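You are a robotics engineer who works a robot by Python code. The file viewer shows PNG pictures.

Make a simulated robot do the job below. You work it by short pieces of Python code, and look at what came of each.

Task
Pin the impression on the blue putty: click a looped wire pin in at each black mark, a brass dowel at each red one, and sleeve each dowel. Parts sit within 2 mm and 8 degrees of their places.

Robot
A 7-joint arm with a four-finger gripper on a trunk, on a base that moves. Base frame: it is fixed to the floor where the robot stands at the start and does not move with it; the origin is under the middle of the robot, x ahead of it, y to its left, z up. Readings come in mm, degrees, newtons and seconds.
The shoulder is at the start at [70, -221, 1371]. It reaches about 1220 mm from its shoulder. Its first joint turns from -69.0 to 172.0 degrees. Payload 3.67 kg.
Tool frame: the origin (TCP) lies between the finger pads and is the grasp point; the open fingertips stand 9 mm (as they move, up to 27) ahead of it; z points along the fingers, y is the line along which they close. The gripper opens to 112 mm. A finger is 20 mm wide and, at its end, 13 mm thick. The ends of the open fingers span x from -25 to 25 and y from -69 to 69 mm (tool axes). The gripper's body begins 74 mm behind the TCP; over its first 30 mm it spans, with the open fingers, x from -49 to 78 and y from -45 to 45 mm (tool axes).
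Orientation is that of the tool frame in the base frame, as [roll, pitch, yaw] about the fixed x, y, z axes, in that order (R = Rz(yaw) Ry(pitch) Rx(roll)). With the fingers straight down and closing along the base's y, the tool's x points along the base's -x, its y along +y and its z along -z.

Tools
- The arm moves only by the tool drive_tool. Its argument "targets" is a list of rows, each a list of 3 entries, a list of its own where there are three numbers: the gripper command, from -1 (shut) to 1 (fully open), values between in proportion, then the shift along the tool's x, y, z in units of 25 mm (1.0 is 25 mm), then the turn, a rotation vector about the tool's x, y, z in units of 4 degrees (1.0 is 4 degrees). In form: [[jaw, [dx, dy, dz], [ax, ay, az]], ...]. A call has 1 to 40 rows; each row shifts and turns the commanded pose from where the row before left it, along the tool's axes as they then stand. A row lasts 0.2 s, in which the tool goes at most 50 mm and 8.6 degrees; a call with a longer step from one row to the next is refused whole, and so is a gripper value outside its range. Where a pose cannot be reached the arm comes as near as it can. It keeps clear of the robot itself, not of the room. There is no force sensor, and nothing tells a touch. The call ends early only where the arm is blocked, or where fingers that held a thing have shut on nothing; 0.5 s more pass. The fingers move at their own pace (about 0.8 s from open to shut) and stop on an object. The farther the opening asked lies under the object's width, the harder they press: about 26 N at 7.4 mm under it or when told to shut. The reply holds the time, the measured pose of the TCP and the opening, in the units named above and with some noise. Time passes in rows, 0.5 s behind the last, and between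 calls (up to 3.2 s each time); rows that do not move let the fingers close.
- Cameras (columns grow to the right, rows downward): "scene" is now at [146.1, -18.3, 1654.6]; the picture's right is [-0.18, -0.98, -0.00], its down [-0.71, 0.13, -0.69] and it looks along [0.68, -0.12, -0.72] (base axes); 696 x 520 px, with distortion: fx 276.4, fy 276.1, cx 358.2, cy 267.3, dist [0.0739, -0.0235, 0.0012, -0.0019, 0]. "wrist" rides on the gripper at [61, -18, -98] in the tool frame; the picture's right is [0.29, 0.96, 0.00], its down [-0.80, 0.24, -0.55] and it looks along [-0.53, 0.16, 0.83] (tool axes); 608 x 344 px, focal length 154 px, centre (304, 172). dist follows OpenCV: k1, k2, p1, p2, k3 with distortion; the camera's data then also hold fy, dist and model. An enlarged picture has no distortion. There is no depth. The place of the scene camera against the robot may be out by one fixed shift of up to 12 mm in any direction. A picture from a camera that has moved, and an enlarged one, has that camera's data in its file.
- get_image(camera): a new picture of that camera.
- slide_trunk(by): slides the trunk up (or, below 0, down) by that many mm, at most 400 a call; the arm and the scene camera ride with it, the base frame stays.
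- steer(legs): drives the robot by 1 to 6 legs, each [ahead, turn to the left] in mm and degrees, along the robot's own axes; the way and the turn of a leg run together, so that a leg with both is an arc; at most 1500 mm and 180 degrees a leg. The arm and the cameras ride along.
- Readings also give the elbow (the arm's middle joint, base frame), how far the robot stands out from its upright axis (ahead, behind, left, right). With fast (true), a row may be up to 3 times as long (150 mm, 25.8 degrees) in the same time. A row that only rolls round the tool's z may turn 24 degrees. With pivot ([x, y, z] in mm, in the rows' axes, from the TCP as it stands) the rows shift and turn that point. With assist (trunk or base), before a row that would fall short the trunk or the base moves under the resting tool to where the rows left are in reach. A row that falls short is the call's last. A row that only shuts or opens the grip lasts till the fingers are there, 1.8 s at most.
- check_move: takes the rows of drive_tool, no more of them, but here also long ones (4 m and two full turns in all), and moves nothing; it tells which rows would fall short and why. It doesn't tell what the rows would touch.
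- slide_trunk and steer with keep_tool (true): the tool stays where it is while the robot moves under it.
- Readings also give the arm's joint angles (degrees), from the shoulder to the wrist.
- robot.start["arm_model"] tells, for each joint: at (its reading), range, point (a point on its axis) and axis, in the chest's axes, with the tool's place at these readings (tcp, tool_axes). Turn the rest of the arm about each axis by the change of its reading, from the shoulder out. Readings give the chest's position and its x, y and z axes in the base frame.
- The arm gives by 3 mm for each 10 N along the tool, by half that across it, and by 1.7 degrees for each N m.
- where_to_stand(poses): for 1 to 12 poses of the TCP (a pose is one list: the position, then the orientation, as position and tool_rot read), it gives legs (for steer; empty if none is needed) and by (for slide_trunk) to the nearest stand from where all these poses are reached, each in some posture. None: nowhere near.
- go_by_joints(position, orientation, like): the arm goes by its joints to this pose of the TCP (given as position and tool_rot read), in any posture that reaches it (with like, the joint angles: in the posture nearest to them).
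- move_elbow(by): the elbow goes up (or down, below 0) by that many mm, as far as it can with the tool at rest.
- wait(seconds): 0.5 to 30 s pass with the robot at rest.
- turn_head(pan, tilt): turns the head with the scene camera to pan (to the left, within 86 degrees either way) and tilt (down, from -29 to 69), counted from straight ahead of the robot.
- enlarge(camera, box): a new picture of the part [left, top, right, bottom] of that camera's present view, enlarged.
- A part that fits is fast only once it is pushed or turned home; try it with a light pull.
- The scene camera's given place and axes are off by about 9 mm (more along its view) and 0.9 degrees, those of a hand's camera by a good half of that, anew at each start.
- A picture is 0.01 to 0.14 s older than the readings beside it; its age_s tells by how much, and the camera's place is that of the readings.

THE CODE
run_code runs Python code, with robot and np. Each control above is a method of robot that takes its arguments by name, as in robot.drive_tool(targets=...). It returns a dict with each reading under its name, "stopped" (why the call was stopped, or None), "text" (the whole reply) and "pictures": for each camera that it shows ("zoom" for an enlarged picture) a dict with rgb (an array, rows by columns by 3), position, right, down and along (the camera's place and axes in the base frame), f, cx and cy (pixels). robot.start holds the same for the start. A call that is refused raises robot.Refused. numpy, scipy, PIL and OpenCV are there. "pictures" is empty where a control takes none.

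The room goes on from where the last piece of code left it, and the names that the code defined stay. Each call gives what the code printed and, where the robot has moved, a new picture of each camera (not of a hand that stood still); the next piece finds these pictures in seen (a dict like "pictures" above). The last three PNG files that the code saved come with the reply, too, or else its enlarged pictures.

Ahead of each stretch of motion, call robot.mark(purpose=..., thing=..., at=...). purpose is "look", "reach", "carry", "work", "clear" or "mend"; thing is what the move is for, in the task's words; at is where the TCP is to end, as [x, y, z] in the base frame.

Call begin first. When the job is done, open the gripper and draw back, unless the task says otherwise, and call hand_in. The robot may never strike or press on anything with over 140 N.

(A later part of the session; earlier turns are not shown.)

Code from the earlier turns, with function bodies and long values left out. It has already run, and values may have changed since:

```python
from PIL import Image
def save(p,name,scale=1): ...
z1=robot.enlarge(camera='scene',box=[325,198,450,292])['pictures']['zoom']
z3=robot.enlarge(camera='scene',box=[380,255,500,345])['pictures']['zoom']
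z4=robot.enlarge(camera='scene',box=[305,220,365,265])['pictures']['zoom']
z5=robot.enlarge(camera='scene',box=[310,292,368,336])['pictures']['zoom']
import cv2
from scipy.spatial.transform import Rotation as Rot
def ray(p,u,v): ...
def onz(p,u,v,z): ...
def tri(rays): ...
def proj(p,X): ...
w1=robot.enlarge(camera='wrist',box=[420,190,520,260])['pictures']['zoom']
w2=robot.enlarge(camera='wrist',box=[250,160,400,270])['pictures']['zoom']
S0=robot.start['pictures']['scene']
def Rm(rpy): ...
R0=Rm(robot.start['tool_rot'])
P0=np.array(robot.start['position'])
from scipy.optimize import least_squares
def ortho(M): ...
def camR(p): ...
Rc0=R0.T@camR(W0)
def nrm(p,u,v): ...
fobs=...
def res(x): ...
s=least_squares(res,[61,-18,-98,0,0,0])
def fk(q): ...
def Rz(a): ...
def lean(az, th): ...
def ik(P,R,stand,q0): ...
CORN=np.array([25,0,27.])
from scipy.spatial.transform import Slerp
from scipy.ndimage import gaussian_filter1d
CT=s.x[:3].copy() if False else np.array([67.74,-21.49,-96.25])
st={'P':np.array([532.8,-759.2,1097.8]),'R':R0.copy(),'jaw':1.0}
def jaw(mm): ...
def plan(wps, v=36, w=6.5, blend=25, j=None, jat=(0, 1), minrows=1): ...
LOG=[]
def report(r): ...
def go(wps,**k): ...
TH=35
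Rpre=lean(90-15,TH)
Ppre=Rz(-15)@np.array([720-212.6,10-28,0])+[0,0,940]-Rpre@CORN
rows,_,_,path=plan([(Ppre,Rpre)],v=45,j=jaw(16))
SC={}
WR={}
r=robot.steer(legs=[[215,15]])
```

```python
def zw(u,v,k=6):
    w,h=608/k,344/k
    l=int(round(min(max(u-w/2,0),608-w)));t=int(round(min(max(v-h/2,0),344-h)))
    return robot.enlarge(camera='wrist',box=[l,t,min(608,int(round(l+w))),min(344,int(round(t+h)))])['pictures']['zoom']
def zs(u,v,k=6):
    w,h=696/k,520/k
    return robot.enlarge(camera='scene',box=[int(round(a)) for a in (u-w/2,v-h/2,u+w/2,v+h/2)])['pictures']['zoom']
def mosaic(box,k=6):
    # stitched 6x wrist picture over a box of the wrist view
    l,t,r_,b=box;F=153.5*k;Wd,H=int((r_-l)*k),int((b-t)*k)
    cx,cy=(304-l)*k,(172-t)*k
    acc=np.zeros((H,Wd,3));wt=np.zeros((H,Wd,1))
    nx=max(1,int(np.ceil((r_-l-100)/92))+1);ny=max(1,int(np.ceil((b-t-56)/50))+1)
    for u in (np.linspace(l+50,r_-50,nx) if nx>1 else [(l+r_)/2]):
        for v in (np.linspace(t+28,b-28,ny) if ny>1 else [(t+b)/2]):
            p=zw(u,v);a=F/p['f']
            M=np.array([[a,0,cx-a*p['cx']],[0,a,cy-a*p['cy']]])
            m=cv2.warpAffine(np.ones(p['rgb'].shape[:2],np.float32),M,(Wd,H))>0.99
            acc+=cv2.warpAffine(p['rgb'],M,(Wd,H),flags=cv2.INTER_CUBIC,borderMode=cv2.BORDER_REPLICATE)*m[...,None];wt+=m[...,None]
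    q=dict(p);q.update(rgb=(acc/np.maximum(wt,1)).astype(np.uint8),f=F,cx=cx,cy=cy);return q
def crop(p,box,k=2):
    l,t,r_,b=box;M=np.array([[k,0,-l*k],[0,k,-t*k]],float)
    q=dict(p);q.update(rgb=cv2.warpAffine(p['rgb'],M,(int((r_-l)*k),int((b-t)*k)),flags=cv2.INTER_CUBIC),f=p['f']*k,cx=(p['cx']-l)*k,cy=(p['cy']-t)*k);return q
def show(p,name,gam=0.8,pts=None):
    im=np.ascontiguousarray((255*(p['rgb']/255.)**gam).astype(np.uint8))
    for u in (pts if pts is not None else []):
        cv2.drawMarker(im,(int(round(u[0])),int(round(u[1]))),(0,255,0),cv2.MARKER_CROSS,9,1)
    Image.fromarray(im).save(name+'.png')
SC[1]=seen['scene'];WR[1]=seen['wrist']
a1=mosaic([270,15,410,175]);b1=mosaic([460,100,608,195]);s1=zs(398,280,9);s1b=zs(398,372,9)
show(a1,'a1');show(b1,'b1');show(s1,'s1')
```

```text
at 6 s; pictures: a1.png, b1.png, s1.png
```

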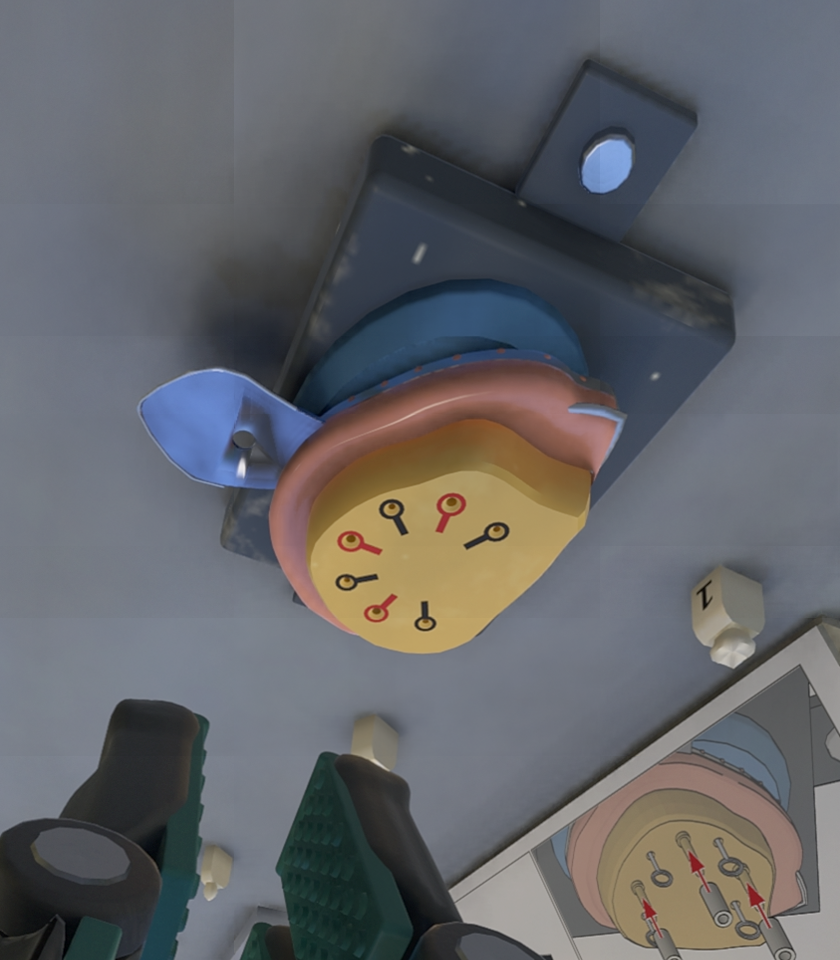

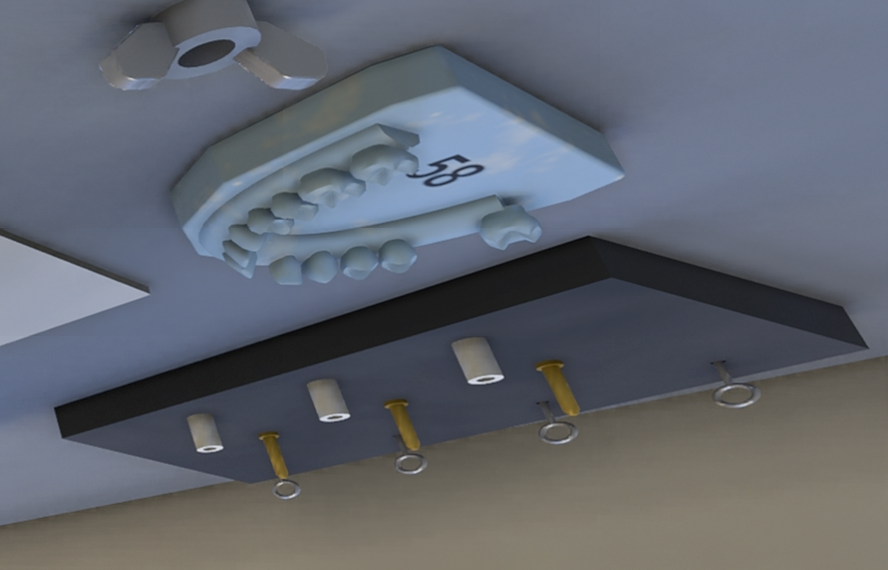

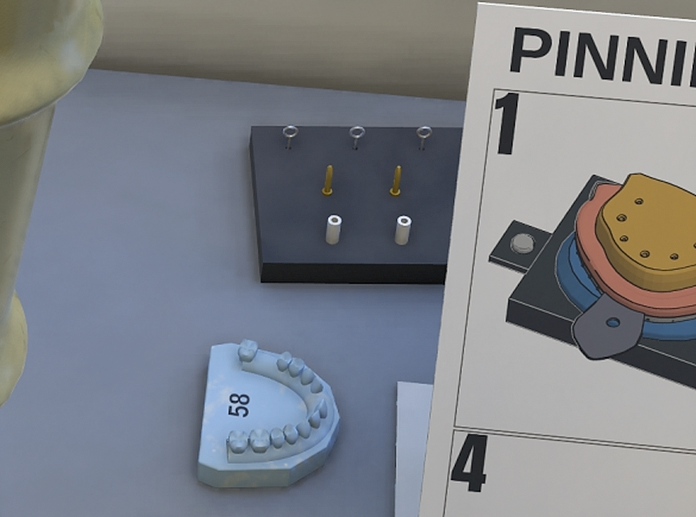

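```python
from scipy.ndimage import map_coordinates
MK=['B1','R1','B2','R2','B3','R3','B4']
def ringfit(p,uv,z=835,Rcam=None,Pcam=None,rr=(1.4,3.6)):
    q=dict(p)
    if Rcam is not None: q.update(position=Pcam,right=Rcam[:,0],down=Rcam[:,1],along=Rcam[:,2])
    C=onz(q,uv[0],uv[1],z);G=p['rgb'][...,1].astype(float);Rc=camR(q)
    an=np.radians(np.arange(0,360,6));rs=np.linspace(rr[0],rr[1],45)
    for it in range(4):
        X=C+np.stack([np.outer(np.cos(an),rs),np.outer(np.sin(an),rs),np.zeros((len(an),len(rs)))],-1)
        Q=(X-q['position'])@Rc;U=p['cx']+p['f']*Q[...,0]/Q[...,2];V=p['cy']+p['f']*Q[...,1]/Q[...,2]
        I=map_coordinates(G,[V,U],order=1,mode='nearest')
        bg=np.median(I[:,-3:]);fg=np.median(I.min(1));th=(bg+fg)/2;pts=[]
        for i in range(len(an)):
            if abs(I[i,-1]-bg)>0.25*(bg-fg): continue
            k=np.where(I[i]<th)[0]
            if len(k)==0 or k[-1]>=len(rs)-1: continue
            k=k[-1];r_=rs[k]+(rs[1]-rs[0])*(th-I[i,k])/(I[i,k+1]-I[i,k]);pts.append([r_*np.cos(an[i]),r_*np.sin(an[i])])
        pts=np.array(pts)
        if len(pts)<12: return None
        s=least_squares(lambda x:np.hypot(*(pts-x[:2]).T)-x[2],[0,0,2.7],loss='cauchy',f_scale=0.05)
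        C=C+[s.x[0],s.x[1],0]
    return proj(q,C),s.x[2],np.median(np.abs(s.fun)),len(pts)
VIEW={};OBS={}
def addview(n,kind,P,R): VIEW[n]=(kind,np.array(P,float),R)
def ob(n,p,name,u,v,sig=1.0): OBS[(n,name)]=(nrm(p,u,v),sig/p['f'])
def marks(n,p,uvs,z=835,**k):
    for m,uv in zip(MK,uvs):
        if uv is None: continue
        f=ringfit(p,uv,z,**k)
        if f is None: print(m,'none');continue
        print(m,np.round(uv,1),f[0],np.round(f[1:],2));ob(n,p,m,*f[0],sig=0.4*max(1,p['f']/1500))
addview('Ws','w',P0,R0);addview('Ss','s',S0['position'],camR(S0));addview('W1','w',LOG[1]['Pm'],LOG[1]['Rm']);addview('S1','s',s1['position'],camR(s1))
marks('Ss',z5,[(278,169),(273,202),(296,228),(335,236),(373,220),(391,190),(380,158)])
marks('W1',a1,[(497,532),(451,504),(391,509),(350,541),(346,582),(376,613),(425,623)])
for nm,uv in dict(B4=(304,203),B1=(334,211),R2=(355,185),htip=(398,119)).items(): ob('Ws',w1,nm,*uv,sig=1.5)
ob('Ss',z5,'htip',355,421,3);ob('W1',a1,'htip',138,408,2)
ob('Ss',z5,'screwL',139,289,2);ob('W1',a1,'screwL',607,164,2)
ob('Ss',z5,'spot',209,336,1.5);ob('W1',a1,'spot',419.5,253,1.5)
ob('Ss',z3,'cardbr',352,136,2);ob('Ws',w2,'cardbr',382,180,2)
ob('Ss',z3,'barh',429,172);ob('Ws',w2,'barh',373,152)
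for nm,a,b,c in [('rflb',(191,350),(590,236),(262,282)),('rflt',(184,323),(612,278),(260,263)),('rblt',(156,189),(869,348),(250,126)),
   ('L1',(198,184),(736,396),(290,132)),('L2',(274,173),(558,433),(357,132.5)),('L3',None,(411,463),(424,133)),
   ('S1',(260,264),(485,379),(335,219)),('S2',(337,252),(335,417),(404.5,220)),('sup',(357,422),(150,293),(398,382))]:
    if a: ob('Ss',z4,nm,*a,sig=2)
    ob('W1',b1,nm,*b,sig=1.5);ob('S1',s1,nm,*c,sig=1.5)
BA={}
EXTRA=[]
def bundle(verbose=True):
    vs=list(VIEW);cnt={}
    for (n,m) in OBS: cnt[m]=cnt.get(m,0)+1
    ps=[m for m in cnt if cnt[m]>1];obs=[(vs.index(n),ps.index(m),*OBS[(n,m)]) for (n,m) in OBS if m in ps]
    vi=np.array([o[0] for o in obs]);pi=np.array([o[1] for o in obs]);nn=np.array([o[2] for o in obs]);sg=np.array([o[3] for o in obs])
    FX=np.array([f[0] for f in fobs],float);FN=np.array([f[1] for f in fobs])
    VP=np.array([VIEW[n][1] for n in vs]);VR=np.array([VIEW[n][2] for n in vs]);isw=np.array([VIEW[n][0]=='w' for n in vs])
    def cams(x):
        Rc=Rot.from_rotvec(x[3:6]).as_matrix()@Rc0;Rs=Rot.from_rotvec(x[9:12]).as_matrix()
        d=x[12:12+6*len(vs)].reshape(-1,6);R=Rot.from_rotvec(d[:,3:]).as_matrix()@VR;P=VP+d[:,:3]
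        t=np.where(isw[:,None],x[:3],x[6:9]);RR=np.where(isw[:,None,None],Rc,Rs)
        return P+np.einsum('nij,nj->ni',R,t),R@RR,Rc,d
    def f(x):
        Pc,Rw,Rc,d=cams(x);X=x[12+6*len(vs):].reshape(-1,3)
        q=np.einsum('nji,nj->ni',Rw[vi],X[pi]-Pc[vi]);e=((q[:,:2]/q[:,2:]-nn)/sg[:,None]).ravel()
        qf=(FX-x[:3])@Rc;ef=((qf[:,:2]/qf[:,2:]-FN)*924/6).ravel()
        zz=np.array([X[ps.index(m)][2] for m in MK]);D=dict(zip(ps,X))
        ex=[np.atleast_1d(g(D)) for g in EXTRA]
        return np.concatenate([e,ef,x[3:6]/0.008,x[6:9]/10,x[9:12]/0.012,(d/np.array([.7,.7,.7,.002,.002,.002])).ravel(),(zz-zz.mean())/0.03]+ex)
    x=np.r_[CT,np.zeros(9+6*len(vs))];Pc,Rw,_,_=cams(x);X0=[]
    for j,m in enumerate(ps):
        if m in BA.get('X',{}): X0.append(BA['X'][m]);continue
        rs=[]
        for o in obs:
            if o[1]==j: d=Rw[o[0]]@np.r_[o[2],1];rs.append((Pc[o[0]],d/np.linalg.norm(d)))
        X0.append(tri(rs)[0])
    s=least_squares(f,np.r_[x,np.ravel(X0)],x_scale='jac');s=least_squares(f,s.x,x_scale='jac',loss='soft_l1',f_scale=2.0,max_nfev=20)
    x=s.x;Pc,Rw,Rc,d=cams(x)
    BA.update(X=dict(zip(ps,x[12+6*len(vs):].reshape(-1,3))),cam={n:(Pc[i],Rw[i]) for i,n in enumerate(vs)},CT=x[:3],CR=Rc,ST=x[6:9],SR=Rot.from_rotvec(x[9:12]).as_matrix())
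    e=s.fun[:2*len(obs)].reshape(-1,2)
    print('handeye',x[:3],np.degrees(x[3:6]),'scene',x[6:9],np.degrees(x[9:12]),'rms',np.sqrt((e**2).mean()).round(2))
    for o,ee in zip(obs,e):
        if np.abs(ee).max()>2.5: print('  outlier',vs[o[0]],ps[o[1]],ee)
    if verbose:
        for i,n in enumerate(vs): print(n,d[i,:3],np.degrees(d[i,3:]))
        for m in ps: print(m,BA['X'][m])
bundle()
```

```text
B1 [278 169] [277.25 168.11] [ 2.64  0.02 54.  ]
R1 [273 202] [272.27 201.24] [ 3.    0.02 54.  ]
B2 [296 228] [295.09 228.16] [ 2.63  0.02 54.  ]
R2 [335 236] [335.13 235.71] [ 3.01  0.02 54.  ]
B3 [373 220] [373.04 220.18] [ 2.62  0.02 54.  ]
R3 [391 190] [390.56 189.2 ] [ 3.    0.02 55.  ]
B4 [380 158] [379.91 157.69] [ 2.63  0.02 54.  ]
B1 [497 532] [496.06 531.56] [ 2.92  0.01 54.  ]
R1 [451 504] [450.79 504.47] [ 3.28  0.01 55.  ]
B2 [391 509] [391.09 508.91] [ 2.93  0.01 55.  ]
R2 [350 541] [350.19 541.1 ] [ 3.27  0.01 54.  ]
B3 [346 582] [346.02 582.14] [ 2.91  0.01 54.  ]
R3 [376 613] [375.71 613.23] [ 3.25  0.01 55.  ]
B4 [425 623] [424.8  623.34] [ 2.91  0.01 54.  ]
handeye [ 67.44 -21.69 -96.34] [-0.12 -0.01  0.12] scene [-3.42 -2.08  4.93] [ 1.44 -0.25 -0.12] rms 0.28
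Ws [-0.01 -0.03 -0.08] [-0.01  0.01 -0.02]
Ss [-0.04  0.05  0.  ] [ 0.01 -0.01  0.02]
W1 [-0.03  0.    0.09] [-0.01  0.    0.02]
S1 [ 0.07 -0.02 -0.01] [-0.01 -0.02 -0.01]
B1 [765.29 -28.34 847.21]
R1 [753.08 -25.51 847.21]
B2 [741.9  -31.21 847.21]
R2 [737.   -42.74 847.21]
B3 [740.69 -54.68 847.21]
R3 [751.21 -61.39 847.21]
B4 [763.65 -59.77 847.21]
htip [683.6  -41.59 829.58]
screwL [759.59  18.6  803.16]
spot [731.64  -1.45 812.83]
cardbr [ 862.53 -481.39  804.87]
barh [ 814.87 -517.71  811.82]
rflb [1134.19   -9.99  797.18]
rflt [1131.43   -9.25  812.57]
rblt [1222.47   -3.76  811.32]
L1 [1207.87  -21.79  822.99]
L2 [1210.57  -53.61  822.54]
L3 [1213.79  -85.74  821.76]
S1 [1151.11  -42.24  823.82]
S2 [1153.    -74.02  823.86]
sup [1077.05  -71.33  799.08]
at 6 s; pictures: none, as the robot has not moved
```

```python
ob('W1',WR[1],'cardtl',517,313,1);ob('S1',s1,'cardtl',478,2,2);ob('Ss',z1,'cardtl',46,81,2)
ob('W1',a1,'cardbl',820,625,3);ob('Ss',z1,'cardbl',81,492,2)
bundle(False);X=BA['X'];print(X['cardtl'],X['cardbl'],X['L1'],X['B1'])
for stand in [(209,27,14.6,1371),(209,27,14.6,1290)]:
    print(stand);q=np.array(LOG[-1]['q'])
    for nm,Xp,az in [('imp',(750,-47,855),87),('rackL',(1208,-22,818),95),('rackR',(1217,-118,818),95),('slv',(1156,-106,818),95),('imp',(750,-47,855),87),('impB',(752,-25,855),177)]:
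        R=lean(az,35);q,e,el,wr=ik(np.array(Xp)-R@CORN,R,stand,q);print(nm,q.round(),round(e,1),el.round(),wr.round())
Rk=lean(95,TH)
def cp(C,R,pt=None): return (np.array(C,float)-R@(CORN if pt is None else np.array(pt,float)),R)
rows,_,_,path=plan([cp((950,30,900),lean(92,TH)),cp((1208,-22,850),Rk),cp((1208,-22,818),Rk)]);print(robot.check_move(targets=rows)['text'])
```

```text
handeye [ 67.52 -21.69 -96.32] [-0.12 -0.04  0.13] scene [-0.13 -2.21  4.95] [ 1.44 -0.41 -0.04] rms 0.33
[1034.52  -70.07 1062.67] [886.4  -62.32 801.73] [1207.56  -21.66  823.49] [765.54 -28.7  846.99]
(209, 27, 14.6, 1371)
imp [114.  -8.  11. 119. 110.  39.  11.] 0.0 [ 781.   26. 1551.] [ 756.   75. 1073.]
rackL [ 88.   4.  19.  39. 121.  69. -51.] 0.0 [ 838.  -59. 1315.] [1197.  100. 1036.]
rackR [ 90.  10.  17.  45. 119.  64. -52.] 0.0 [ 849. -116. 1336.] [1206.    4. 1036.]
slv [ 96.  10.  14.  61. 117.  59. -42.] 0.0 [ 850. -115. 1393.] [1145.   16. 1036.]
imp [113.  -3.  14. 119. 106.  44.  13.] 0.0 [ 797.   -9. 1545.] [ 756.   75. 1073.]
impB [111.  -2.   9. 136.  22.  61.   3.] 0.0 [ 809.  -20. 1520.] [ 630.  -19. 1073.]
(209, 27, 14.6, 1290)
imp [124.  -5.  14. 124. 114.  43.   6.] 0.0 [ 755.   -6. 1547.] [ 756.   75. 1073.]
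rackL [ 96.   5.  18.  49. 122.  70. -50.] 0.0 [ 843.  -69. 1315.] [1197.  100. 1036.]
rackR [ 99.  11.  16.  53. 120.  65. -52.] 0.0 [ 850. -126. 1332.] [1206.    4. 1036.]
slv [104.  11.  14.  68. 117.  61. -43.] 0.0 [ 843. -126. 1383.] [1145.   16. 1036.]
imp [123.  -3.  15. 124. 113.  44.   7.] 0.0 [ 762.  -19. 1545.] [ 756.   75. 1073.]
impB [121.   4.  13. 142.  27.  59.  -5.] 0.0 [ 789.  -77. 1523.] [ 630.  -19. 1073.]
every row is in reach
at 6 s; pictures: scene, wrist
```

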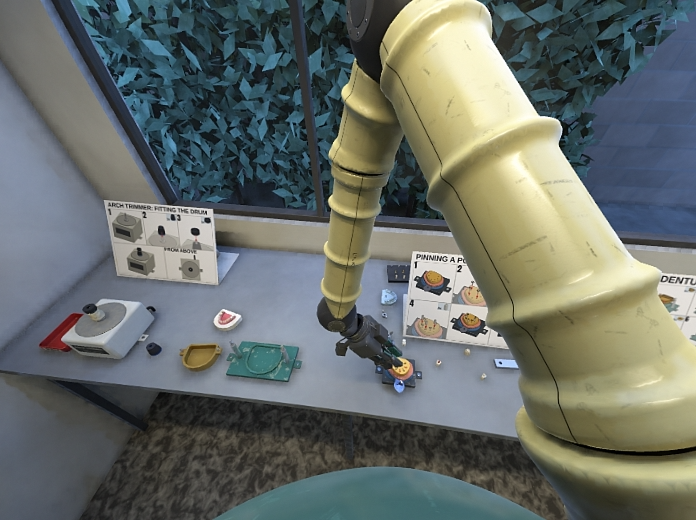

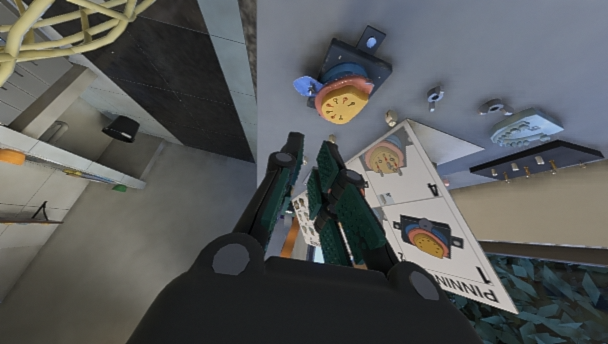

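```python
def cal(p,n):
    P,R=BA['cam'][n];q=dict(p);q.update(position=P,right=R[:,0],down=R[:,1],along=R[:,2]);return q
print(onz(cal(s1,'S1'),90,69,798),onz(cal(s1,'S1'),465,100,798),onz(cal(b1,'W1'),0,523,798),onz(cal(b1,'W1'),887,357,798))
ww=robot.enlarge(camera='wrist',box=[400,150,608,344])['pictures']['zoom']
sw=robot.enlarge(camera='scene',box=[350,200,470,290])['pictures']['zoom']
show(ww,'ww',0.6);show(sw,'sw',0.6)
```

```text
[1271.66   77.06  798.  ] [1263.32 -110.87  798.  ] [1250.67 -234.69  798.  ] [1268.24  -12.05  798.  ]
at 6 s; pictures: ww.png, sw.png
```

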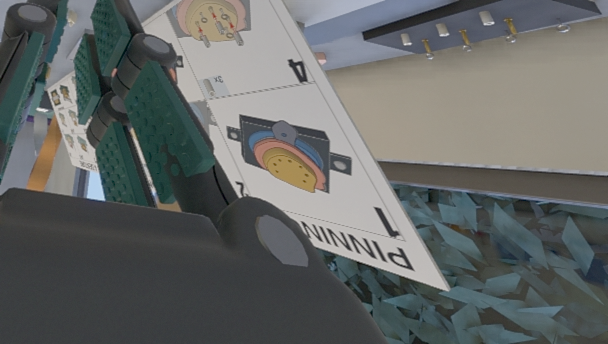

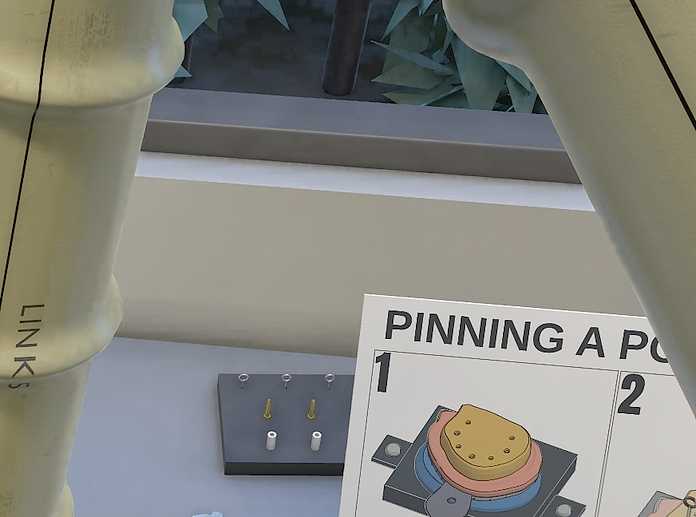

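```python
def lineX(pa,a1_,a2_,pb,pts):
    o,d1=ray(pa,*a1_);_,d2=ray(pa,*a2_);n=np.cross(d1,d2);out=[]
    for b in pts:
        ob_,d=ray(pb,*b);out.append(ob_+d*((o-ob_)@n)/(d@n))
    return out
print('wall top',lineX(cal(ww,'W1'),(380,160),(607,174),cal(sw,'S1'),[(140,175),(590,210)]))
print('frame top',lineX(cal(ww,'W1'),(390,183),(607,208),cal(sw,'S1'),[(150,121),(565,152)]))
```

```text
wall top [array([1281.22,   62.42,  950.39]), array([1265.63, -254.38,  949.7 ])]
frame top [array([1306.82,   57.31,  979.66]), array([1291.28, -234.2 ,  979.79])]
at 6 s; pictures: none, as the robot has not moved
```

```python
Rk=lean(94.5,TH)
tg=cp((1196,-16,852),Rk)
robot.mark(purpose='reach',thing='looped wire pin',at=tg[0].tolist())
r=go([cp((960,25,905),lean(92,TH)),cp((1150,5,880),Rk),tg],v=42,blend=60,j=jaw(11))
a2=mosaic([200,50,380,180]);s2=zs(398,275,9)
show(a2,'a2');show(s2,'s2')
```

```text
# 2 t 9.9 stopped None pos [1196.2  -18.4  886.5] err [-0.19  2.58 -1.96] rot err [0.09 0.17 0.09] open 11.1 q [92.8, 3.6, 17.4, 47.0, 121.8, 68.3, -47.8] elbow [843.0, -59.1, 1361.9] chest [208.0, 26.6, 1371.2]
at 10 s; pictures: scene, wrist, a2.png, s2.png
```

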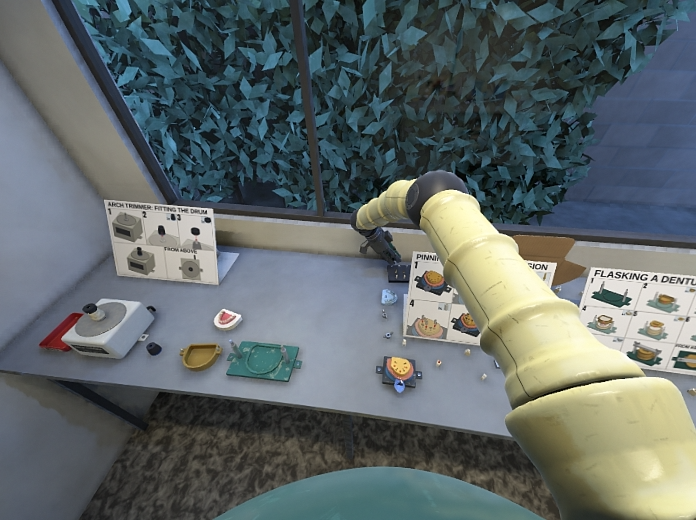

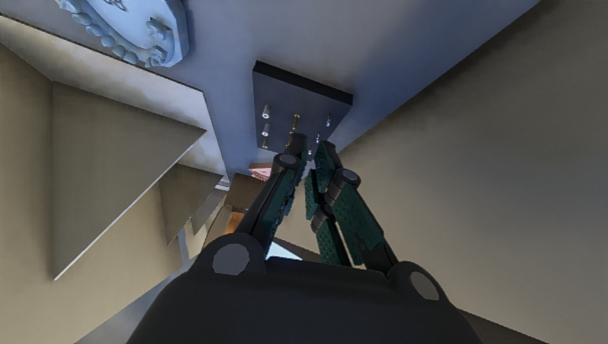

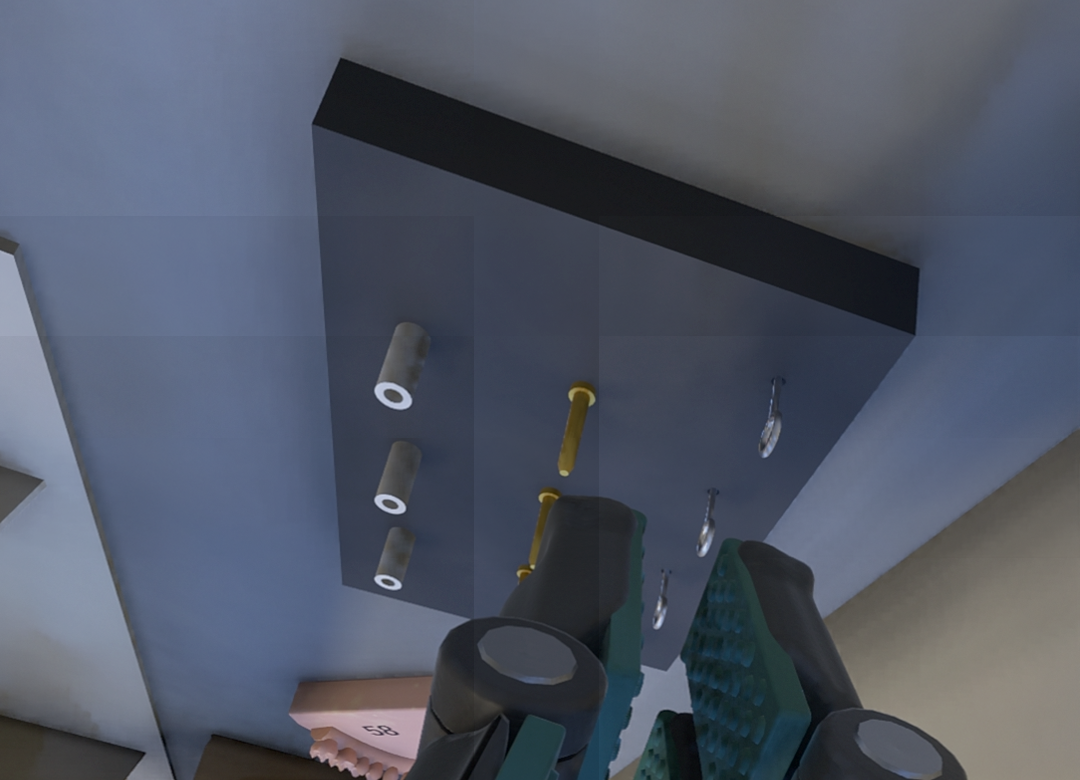

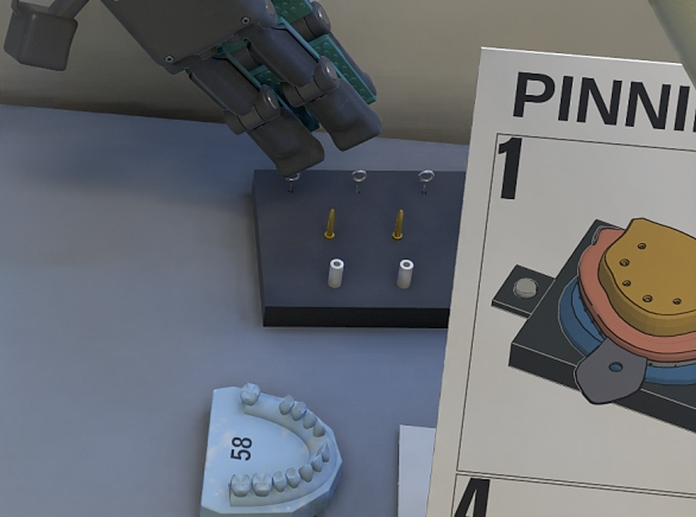

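```python
SC[2]=seen['scene'];WR[2]=seen['wrist']
s2b=zs(398,372,9)
c2a=crop(a2,[540,360,840,660],3);c2b=crop(a2,[340,300,640,600],3)
show(c2a,'c2a',0.7);show(c2b,'c2b',0.7);show(s2b,'s2b')
```

```text
at 10 s; pictures: c2a.png, c2b.png, s2b.png
```

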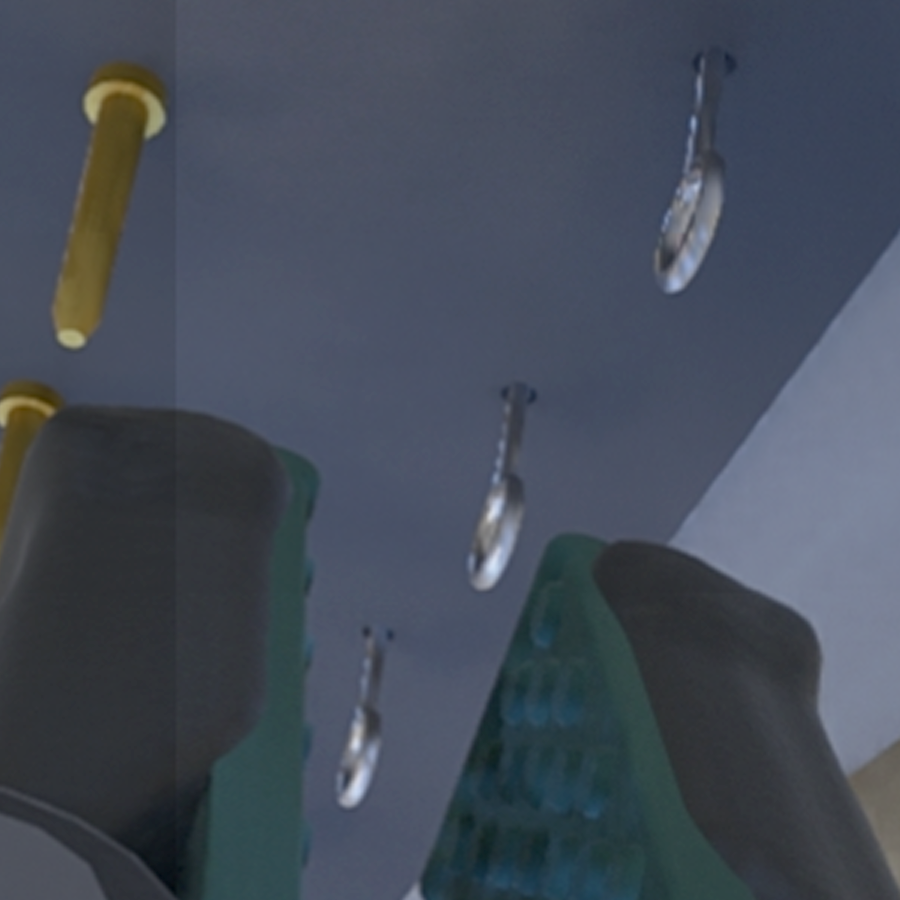

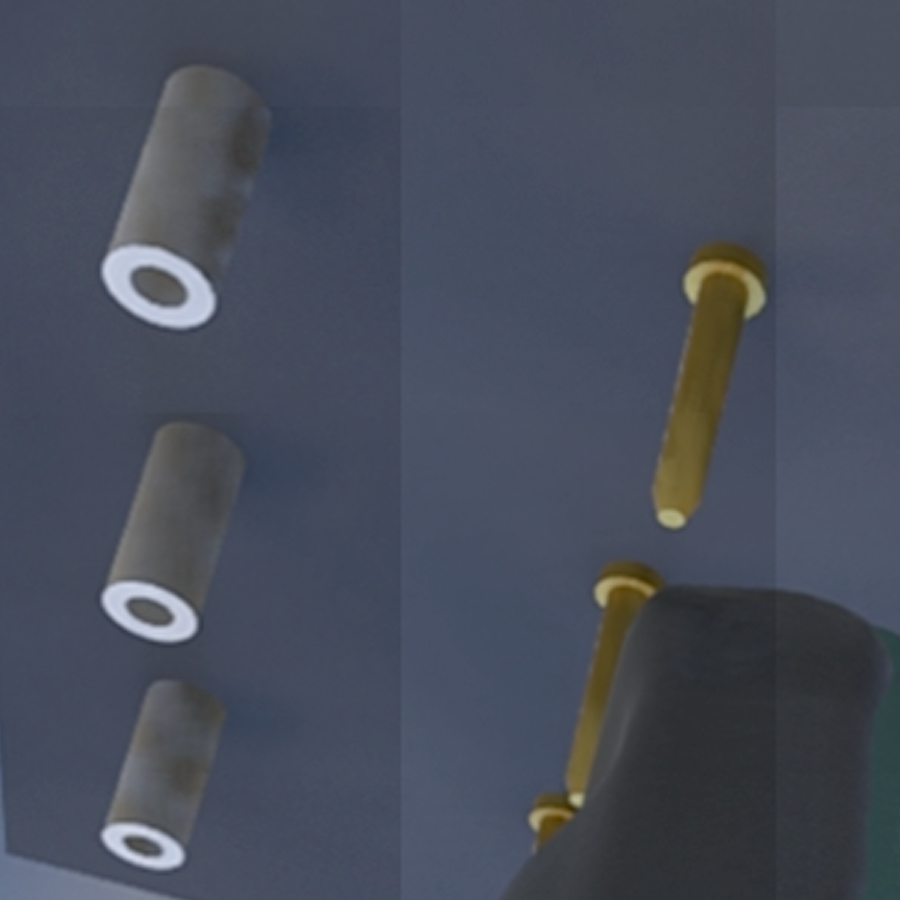

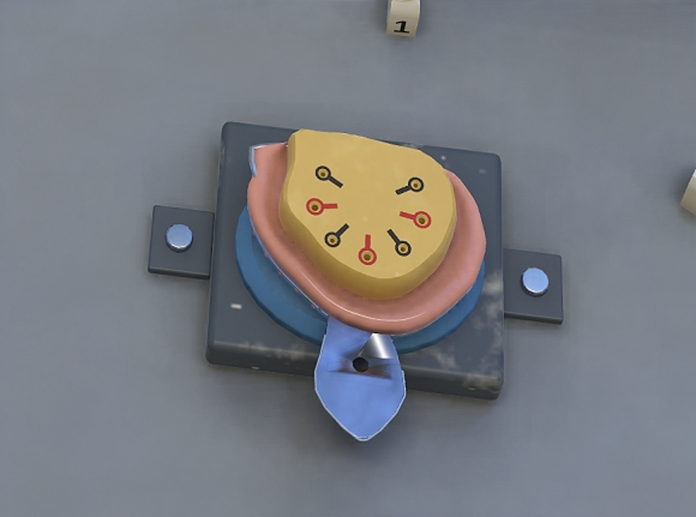

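```python
addview('W2','w',LOG[2]['Pm'],LOG[2]['Rm']);addview('S2','s',s2['position'],camR(s2))
marks('S2',s2b,[(323,173),(315,206),(333,239),(367,256),(403,248),(422,220),(416,185)],z=840)
ob('S2',s2b,'htip',362,441,2);ob('S2',s2b,'screwL',179,236,1.5);ob('S2',s2b,'spot',236,306,1)
for nm,uv in dict(rflb=(264,326),rflt=(262,306),rblt=(253,170),L2=(359,176),L3=(426,176),S1=(337,263),S2=(406,264),sup=(400,426),cardtl=(481,47),D1=(332,210),D2=(400.5,210)).items(): ob('S2',s2,nm,*uv,sig=1.5)
for nm,uv in dict(rflb=(341,57.5),rflt=(312,123),rblt=(915.5,334.5),rblb=(919.5,268),rfrt=(342,584.5),rbrt=(667,671),sup=(19,250)).items(): ob('W2',a2,nm,*uv,sig=0.7 if nm!='sup' else 3)
for nm,uv in dict(S1=(159,286),S2=(150,611),S3=(143,846),D1=(672,518),D2=(578,799)).items(): ob('W2',c2b,nm,*uv,sig=1.2)
for nm,uv in dict(L1=(689,222),L2=(496,532),L3=(358,757),H1=(714,61),H2=(518,394),H3=(377,634)).items(): ob('W2',c2a,nm,*uv,sig=2)
for nm,uv in dict(rblb=(841,306),rfrt=(62,437),S3=(209,448.5),D1=(572,413),D2=(414,448),H1=(718,362),H2=(543,403)).items(): ob('W1',b1,nm,*uv,sig=1.5)
def same(v,s): v=np.array(v);return (v-v.mean(0)).ravel()/s
EXTRA[:]=[lambda D:same([D[k][2] for k in('rflt','rblt','rfrt','H1','H2')],0.03),
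 lambda D:same([D[k][2] for k in('S1','S2','S3')],0.03),lambda D:same([D[k][2] for k in('L1','L2','L3')],0.05),lambda D:same([D[k][2] for k in('D1','D2')],0.03),lambda D:same([D[k][2] for k in('rflb','rblb')],0.03),
 lambda D:same([D['rflt'][:2],D['rflb'][:2]],0.03),lambda D:same([D['rblt'][:2],D['rblb'][:2]],0.03),
 lambda D:(D['rblt']-D['rflt'])@(D['rfrt']-D['rflt'])/100/0.03]
bundle();X=BA['X']
for a,b in [('rflt','rblt'),('rflt','rfrt'),('S1','S2'),('S2','S3'),('L1','L2'),('L2','L3'),('H1','H2'),('D1','D2'),('B1','B4'),('R1','R3'),('B2','B3')]:
    d=X[b]-X[a];print(a,b,np.linalg.norm(d).round(2),np.degrees(np.arctan2(d[1],d[0])).round(2))
def tooltri(p,u,v,axis,val):
    d=BA['CR']@np.r_[nrm(p,u,v),1];return BA['CT']+d*(val-BA['CT'][axis])/d[axis]
print(tooltri(c2a,318,462,2,27),tooltri(c2a,550,535,2,27),tooltri(c2a,420,890,2,27))
```

```text
B1 [323 173] [322.76 172.88] [ 2.64  0.01 54.  ]
R1 [315 206] [314.75 206.19] [ 3.01  0.02 55.  ]
B2 [333 239] [332.15 239.22] [ 2.63  0.02 55.  ]
R2 [367 256] [367.09 255.88] [ 3.01  0.01 54.  ]
B3 [403 248] [402.75 247.96] [ 2.64  0.02 55.  ]
R3 [422 220] [421.82 219.36] [ 3.    0.02 55.  ]
B4 [416 185] [415.59 184.15] [ 2.62  0.02 54.  ]
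handeye [ 67.81 -22.12 -96.02] [-0.24 -0.23  0.03] scene [-1.01 -1.4   4.93] [ 1.52 -0.42 -0.1 ] rms 0.38
Ws [-0.01 -0.13 -0.33] [-0.1   0.04 -0.04]
Ss [ 0.14  0.12 -0.04] [-0.01  0.01  0.03]
W1 [-0.05  0.49  0.23] [-0.01 -0.05  0.06]
S1 [ 0.   -0.04 -0.03] [ 0.01 -0.02 -0.01]
W2 [ 0.01 -0.32  0.11] [-0.05  0.    0.04]
S2 [-0.09 -0.11  0.06] [ 0.   -0.01 -0.01]
B1 [765.31 -27.82 847.97]
R1 [753.11 -25.01 847.97]
B2 [741.97 -30.73 847.97]
R2 [737.13 -42.27 847.97]
B3 [740.86 -54.21 847.97]
R3 [751.39 -60.91 847.97]
B4 [763.81 -59.27 847.97]
htip [683.74 -41.33 830.23]
screwL [759.43  19.01 804.32]
spot [731.64  -1.   813.93]
cardbr [ 863.7  -480.41  805.01]
barh [ 816.12 -516.83  811.78]
rflb [1133.35   -8.5   798.57]
rflt [1133.34   -8.49  812.42]
rblt [1223.     -2.41  812.42]
L1 [1208.99  -20.54  823.54]
L2 [1211.18  -52.16  823.53]
L3 [1213.53  -84.01  823.53]
S1 [1150.41  -40.6   825.33]
S2 [1152.59  -72.49  825.33]
sup [1076.87  -69.97  800.18]
cardtl [1034.46  -68.5  1063.33]
cardbl [886.07 -61.32 802.88]
D1 [1180.41  -38.64  830.21]
D2 [1182.33  -70.52  830.21]
rblb [1223.     -2.41  798.56]
rfrt [1142.12 -138.16  812.42]
S3 [1154.73 -104.53  825.32]
H1 [1209.13  -20.37  812.42]
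H2 [1211.32  -52.41  812.42]
rflt rblt 89.86 3.87
rflt rfrt 129.97 -86.13
S1 S2 31.96 -86.08
S2 S3 32.12 -86.19
L1 L2 31.71 -86.03
L2 L3 31.94 -85.77
H1 H2 32.11 -86.1
D1 D2 31.94 -86.57
B1 B4 31.49 -92.73
R1 R3 35.94 -92.74
B2 B3 23.5 -92.73
[24.62 -5.78 27.  ] [24.31  5.74 27.  ] [ 4.51  5.91 27.  ]
at 10 s; pictures: none, as the robot has not moved
```

```python
CT=BA['CT'].copy();CR=BA['CR'].copy()
RYAW=3.87;RO=np.array([1182.63,-70.3,812.42]);IYAW=-2.73
def rk(x,y,z=0): return RO+Rz(RYAW)@np.array([x,y,z],float)
mc=np.mean([X[m] for m in MK],0)
HOLE={m:mc+(X[m]-mc)*1.0007 for m in MK};ZI=mc[2]
for m in MK: print(m,Rz(-IYAW)@(HOLE[m]-HOLE['R2']))
def wcam(p,P,R):
    q=dict(p);Rw=R@CR;q.update(position=P+R@CT,right=Rw[:,0],down=Rw[:,1],along=Rw[:,2]);return q
def wproj(p,P,R,Xs):
    Q=((np.atleast_2d(Xs)-P)@R-CT)@CR;return np.c_[p['cx']+p['f']*Q[:,0]/Q[:,2],p['cy']+p['f']*Q[:,1]/Q[:,2]]
def fmask(p,op):
    m=np.zeros(p['rgb'].shape[:2],np.uint8)
    for sgn in(-1,1):
        pts=[(x,sgn*y,z) for x in(-26,26) for y,z in((op/2-1.5,28),(op/2+15,28),(op/2-1.5,-20),(op/2+24,-15))]
        cv2.fillConvexPoly(m,cv2.convexHull(wproj(p,np.zeros(3),np.eye(3),np.array(pts,float)).astype(np.int32)),1)
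    return m
def rackmodel():
    E=[]
    def seg(a,b,pol,n=30):
        a,b=rk(*a),rk(*b)
        for t in np.linspace(0.04,0.96,n): E.append((a+(b-a)*t,(b-a)/np.linalg.norm(b-a),pol))
    seg((-45,65,0),(45,65,0),1);seg((-45,65,-14),(45,65,-14),-1);seg((45,65,0),(45,-65,0),-1,40);seg((45,-65,0),(-45,-65,0),-1);seg((-45,-65,0),(-45,65,0),-1,40)
    return E
RE=rackmodel()
def rackpose(p,P,R,op,name=None,sleeves=(32,0,-32),prior=1.0):
    G=cv2.GaussianBlur(np.log(p['rgb'].astype(np.float32).mean(2)+40),(0,0),0.8);m=fmask(p,op);H,Wd=G.shape
    E=list(RE)
    for y in sleeves:
        for a in np.radians(np.arange(0,360,20)): E.append((rk(-30+3*np.cos(a),y+3*np.sin(a),13),Rz(RYAW)@np.array([-np.sin(a),np.cos(a),0]),-1))
    Xs=np.array([e[0] for e in E]);Ts=np.array([e[1] for e in E]);pol=np.array([e[2] for e in E]);Pi,Ri=P.copy(),R.copy()
    for rad,fs in((30,5),(14,2),(6,1),(3,0.5)):
        u=wproj(p,P,R,Xs);t=wproj(p,P,R,Xs+0.1*Ts)-u;t/=np.linalg.norm(t,axis=1)[:,None];n=np.c_[-t[:,1],t[:,0]]
        ss=np.arange(-rad,rad+.01,0.25);I=0
        for o in(-1.5,0,1.5):
            S=u[:,None]+n[:,None]*ss[None,:,None]+o*t[:,None];I=I+map_coordinates(G,[S[...,1],S[...,0]],order=1,mode='nearest')/3
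        g=gaussian_filter1d(I,3,axis=1,order=1,mode='nearest')*4*pol[:,None];k=g.argmax(1);e=u+n*ss[k][:,None]
        ok=(g.max(1)>0.012)&(k>0)&(k<len(ss)-1)&(e[:,0]>3)&(e[:,0]<Wd-4)&(e[:,1]>3)&(e[:,1]<H-4)
        ok[ok]&=m[e[ok,1].astype(int),e[ok,0].astype(int)]==0
        def f(x):
            Rn=Rot.from_rotvec(x[3:]).as_matrix()@Ri
            return np.r_[((wproj(p,Pi+x[:3],Rn,Xs[ok])-e[ok])*n[ok]).sum(1),np.tile(x[3:]/0.004*prior*min(fs,2),4)]
        s=least_squares(f,np.r_[P-Pi,Rot.from_matrix(R@Ri.T).as_rotvec()],loss='cauchy',f_scale=fs,x_scale=[1,1,1,.005,.005,.005])
        P=Pi+s.x[:3];R=Rot.from_rotvec(s.x[3:]).as_matrix()@Ri
    print('rack fit n',ok.sum(),'med',np.median(np.abs(s.fun)).round(2),'vs reading',s.x[:3],np.degrees(s.x[3:]))
    if name: show(p,name,pts=e[ok])
    return P,R
Pv,Rv=rackpose(a2,LOG[2]['Pm'],LOG[2]['Rm'],11,'t');print(Pv,Rot.from_matrix(Rv).as_euler('xyz',degrees=True))
```

```text
B1 [27.48 15.78 -0.  ]
R1 [15.15 18.01 -0.  ]
B2 [ 4.29 11.76 -0.  ]
R2 [0. 0. 0.]
B3 [  4.3  -11.76  -0.  ]
R3 [ 15.15 -17.96  -0.  ]
B4 [ 27.48 -15.72  -0.  ]
rack fit n 179 med 0.07 vs reading [ 0.1  -0.2   0.06] [-0.1  -0.02  0.04]
[1196.3   -18.6   886.56] [-179.81   35.     94.74]
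at 10 s; pictures: t.png
```

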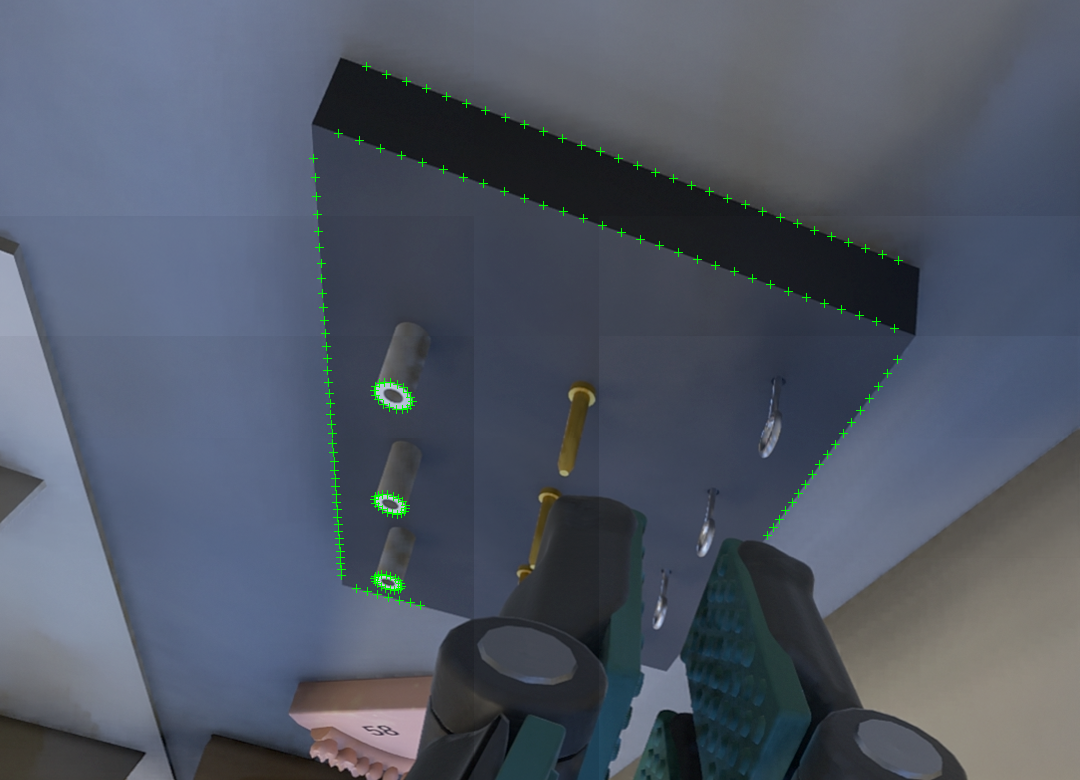

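```python
Rk=lean(90+RYAW,TH);GP=np.array([20.7,0,22.5]);UP=np.array([0,0,1.])
def rebase(P,R): st['P']=np.array(P,float);st['R']=R.copy()
def pinpts(C,Rl):
    return np.array([C+Rl@np.array([0,3.3*np.cos(a),3.3*np.sin(a)]) for a in np.radians(np.arange(0,360,45))]+[C+Rl@np.array([0,0,-11.1])])
rebase(Pv,Rv)
L=rk(30,48,11.1);tg=cp(L+0.5*UP,Rk,GP)
robot.mark(purpose='reach',thing='looped wire pin',at=tg[0].tolist())
r=go([cp(L+16*UP,Rk,GP),tg],v=9,blend=8)
def lookrack(sl=(32,0,-32),box=[200,40,380,185]):
    p=mosaic(box);P,R=rackpose(p,LOG[-1]['Pm'],LOG[-1]['Rm'],LOG[-1]['op'],'t',sleeves=sl)
    LOG[-1].update(Pv=P,Rv=R,p=p);print('vision-command',P-st['P'],np.degrees(Rot.from_matrix(R@st['R'].T).as_rotvec()));return p,P,R
def tipcrop(p,k=3,h=130):
    u=wproj(p,np.zeros(3),np.eye(3),np.array([27,0,31.]))[0].round();return crop(p,[u[0]-h,u[1]-h,u[0]+h,u[1]+h],k)
p,Pv,Rv=lookrack();print('loop in tool',Rv.T@(L-Pv))
c=tipcrop(p);show(c,'c',0.7,pts=wproj(c,Pv,Rv,pinpts(L,Rz(RYAW))))
```

```text
# 3 t 11.6 stopped None pos [1210.7  -26.7  855.6] err [ 1.1  -2.27  1.28] rot err [ 0.01 -0.16 -0.26] open 11.1 q [87.2, 3.2, 18.2, 38.1, 122.0, 69.7, -50.3] elbow [839.7, -56.3, 1311.9] chest [207.9, 26.5, 1371.2]
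rack fit n 173 med 0.03 vs reading [0.87 1.42 0.32] [ 0.03 -0.08  0.01]
vision-command [ 1.98 -0.85  1.6 ] [ 0.04 -0.24 -0.25]
loop in tool [22.69 -2.08 23.66]
at 12 s; pictures: scene, wrist, t.png, c.png
```

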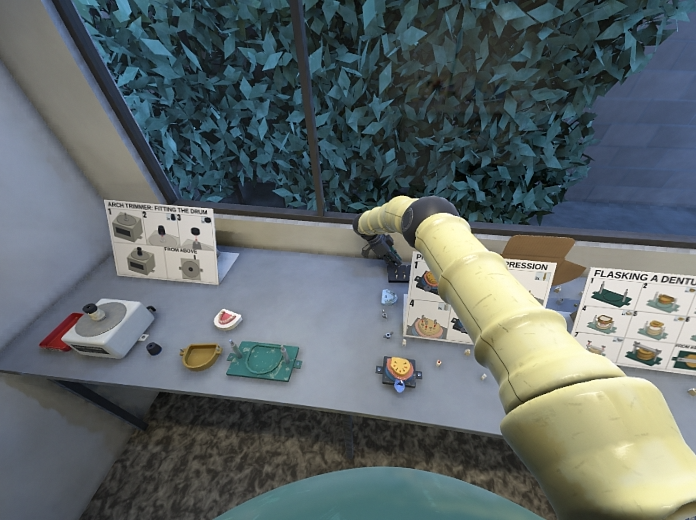

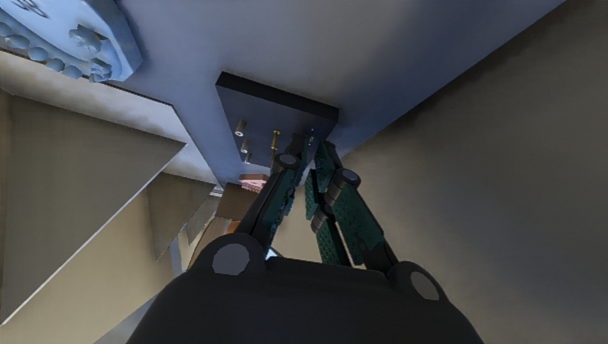

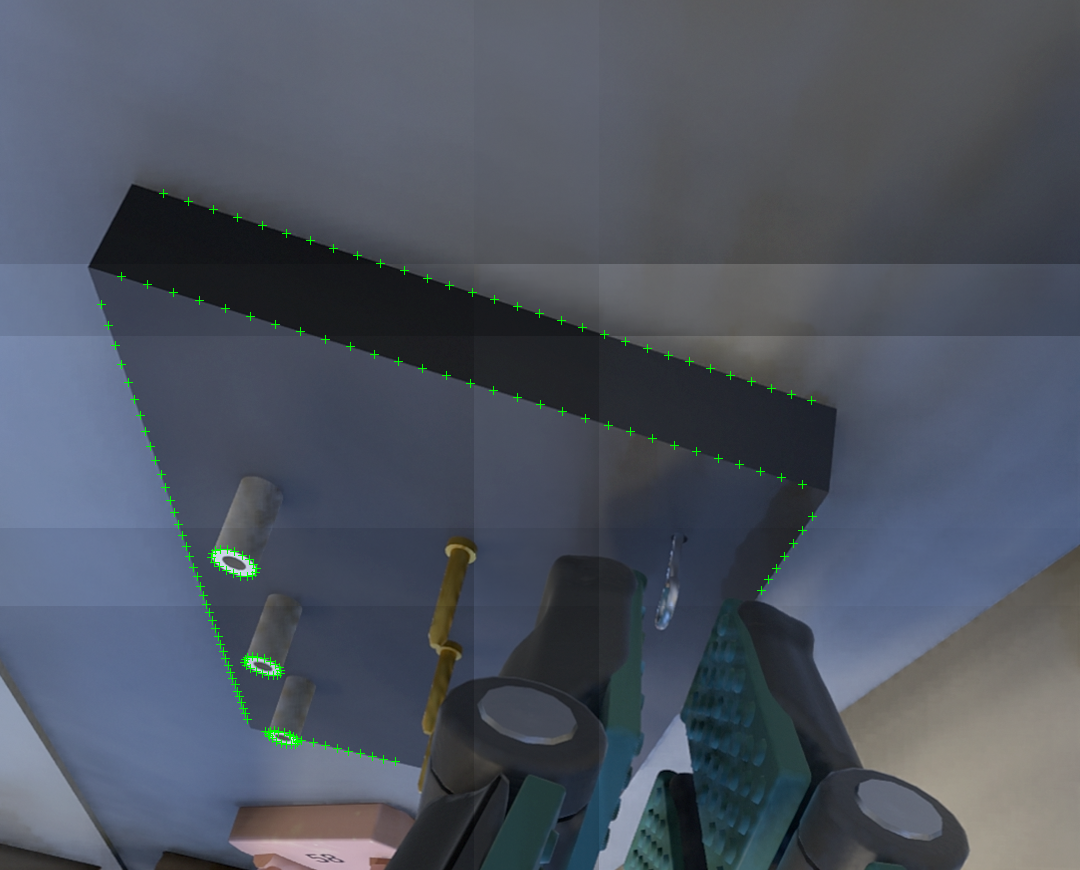

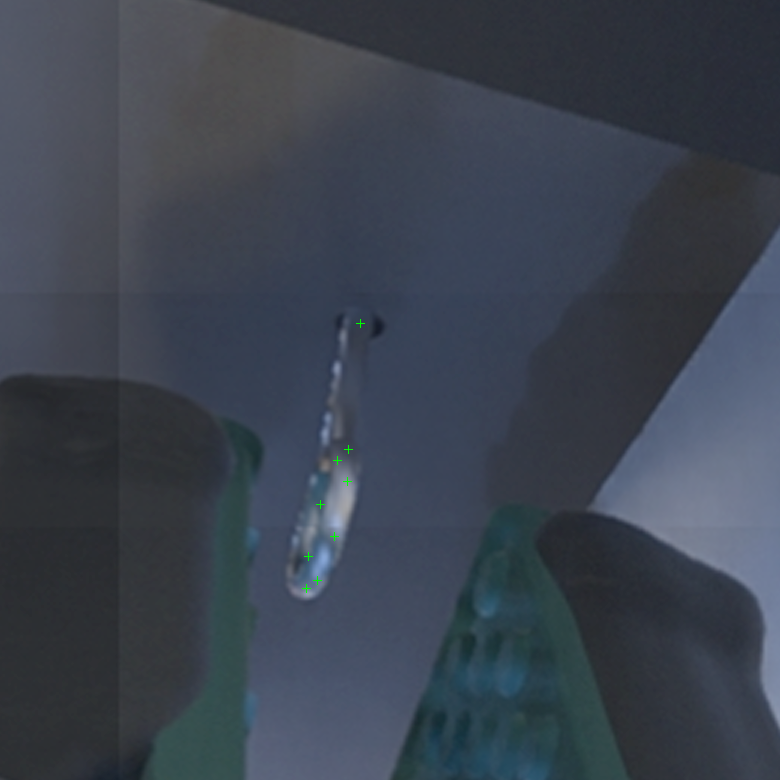

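```python
rebase(Pv,Rv);tg=cp(L,Rk,GP);print('step',tg[0]-Pv)
r=go([tg],v=9)
p,Pv,Rv=lookrack();print('loop in tool',Rv.T@(L-Pv))
c=tipcrop(p);show(c,'t',0.7,pts=wproj(c,Pv,Rv,pinpts(L,Rz(RYAW))))
```

```text
step [-1.98  0.85 -2.1 ]
# 4 t 12.2 stopped None pos [1210.4  -24.7  854.4] err [ 0.8  -0.27  0.58] rot err [0.08 0.25 0.36] open 11.1 q [87.0, 3.2, 18.3, 37.9, 122.0, 69.9, -51.0] elbow [842.3, -59.4, 1311.3] chest [208.1, 26.4, 1371.2]
rack fit n 170 med 0.03 vs reading [ 0.17  0.38 -0.29] [-0.08  0.01 -0.04]
vision-command [0.98 0.1  0.29] [0.01 0.26 0.31]
loop in tool [20.83 -0.82 22.76]
at 12 s; pictures: scene, wrist, t.png
```

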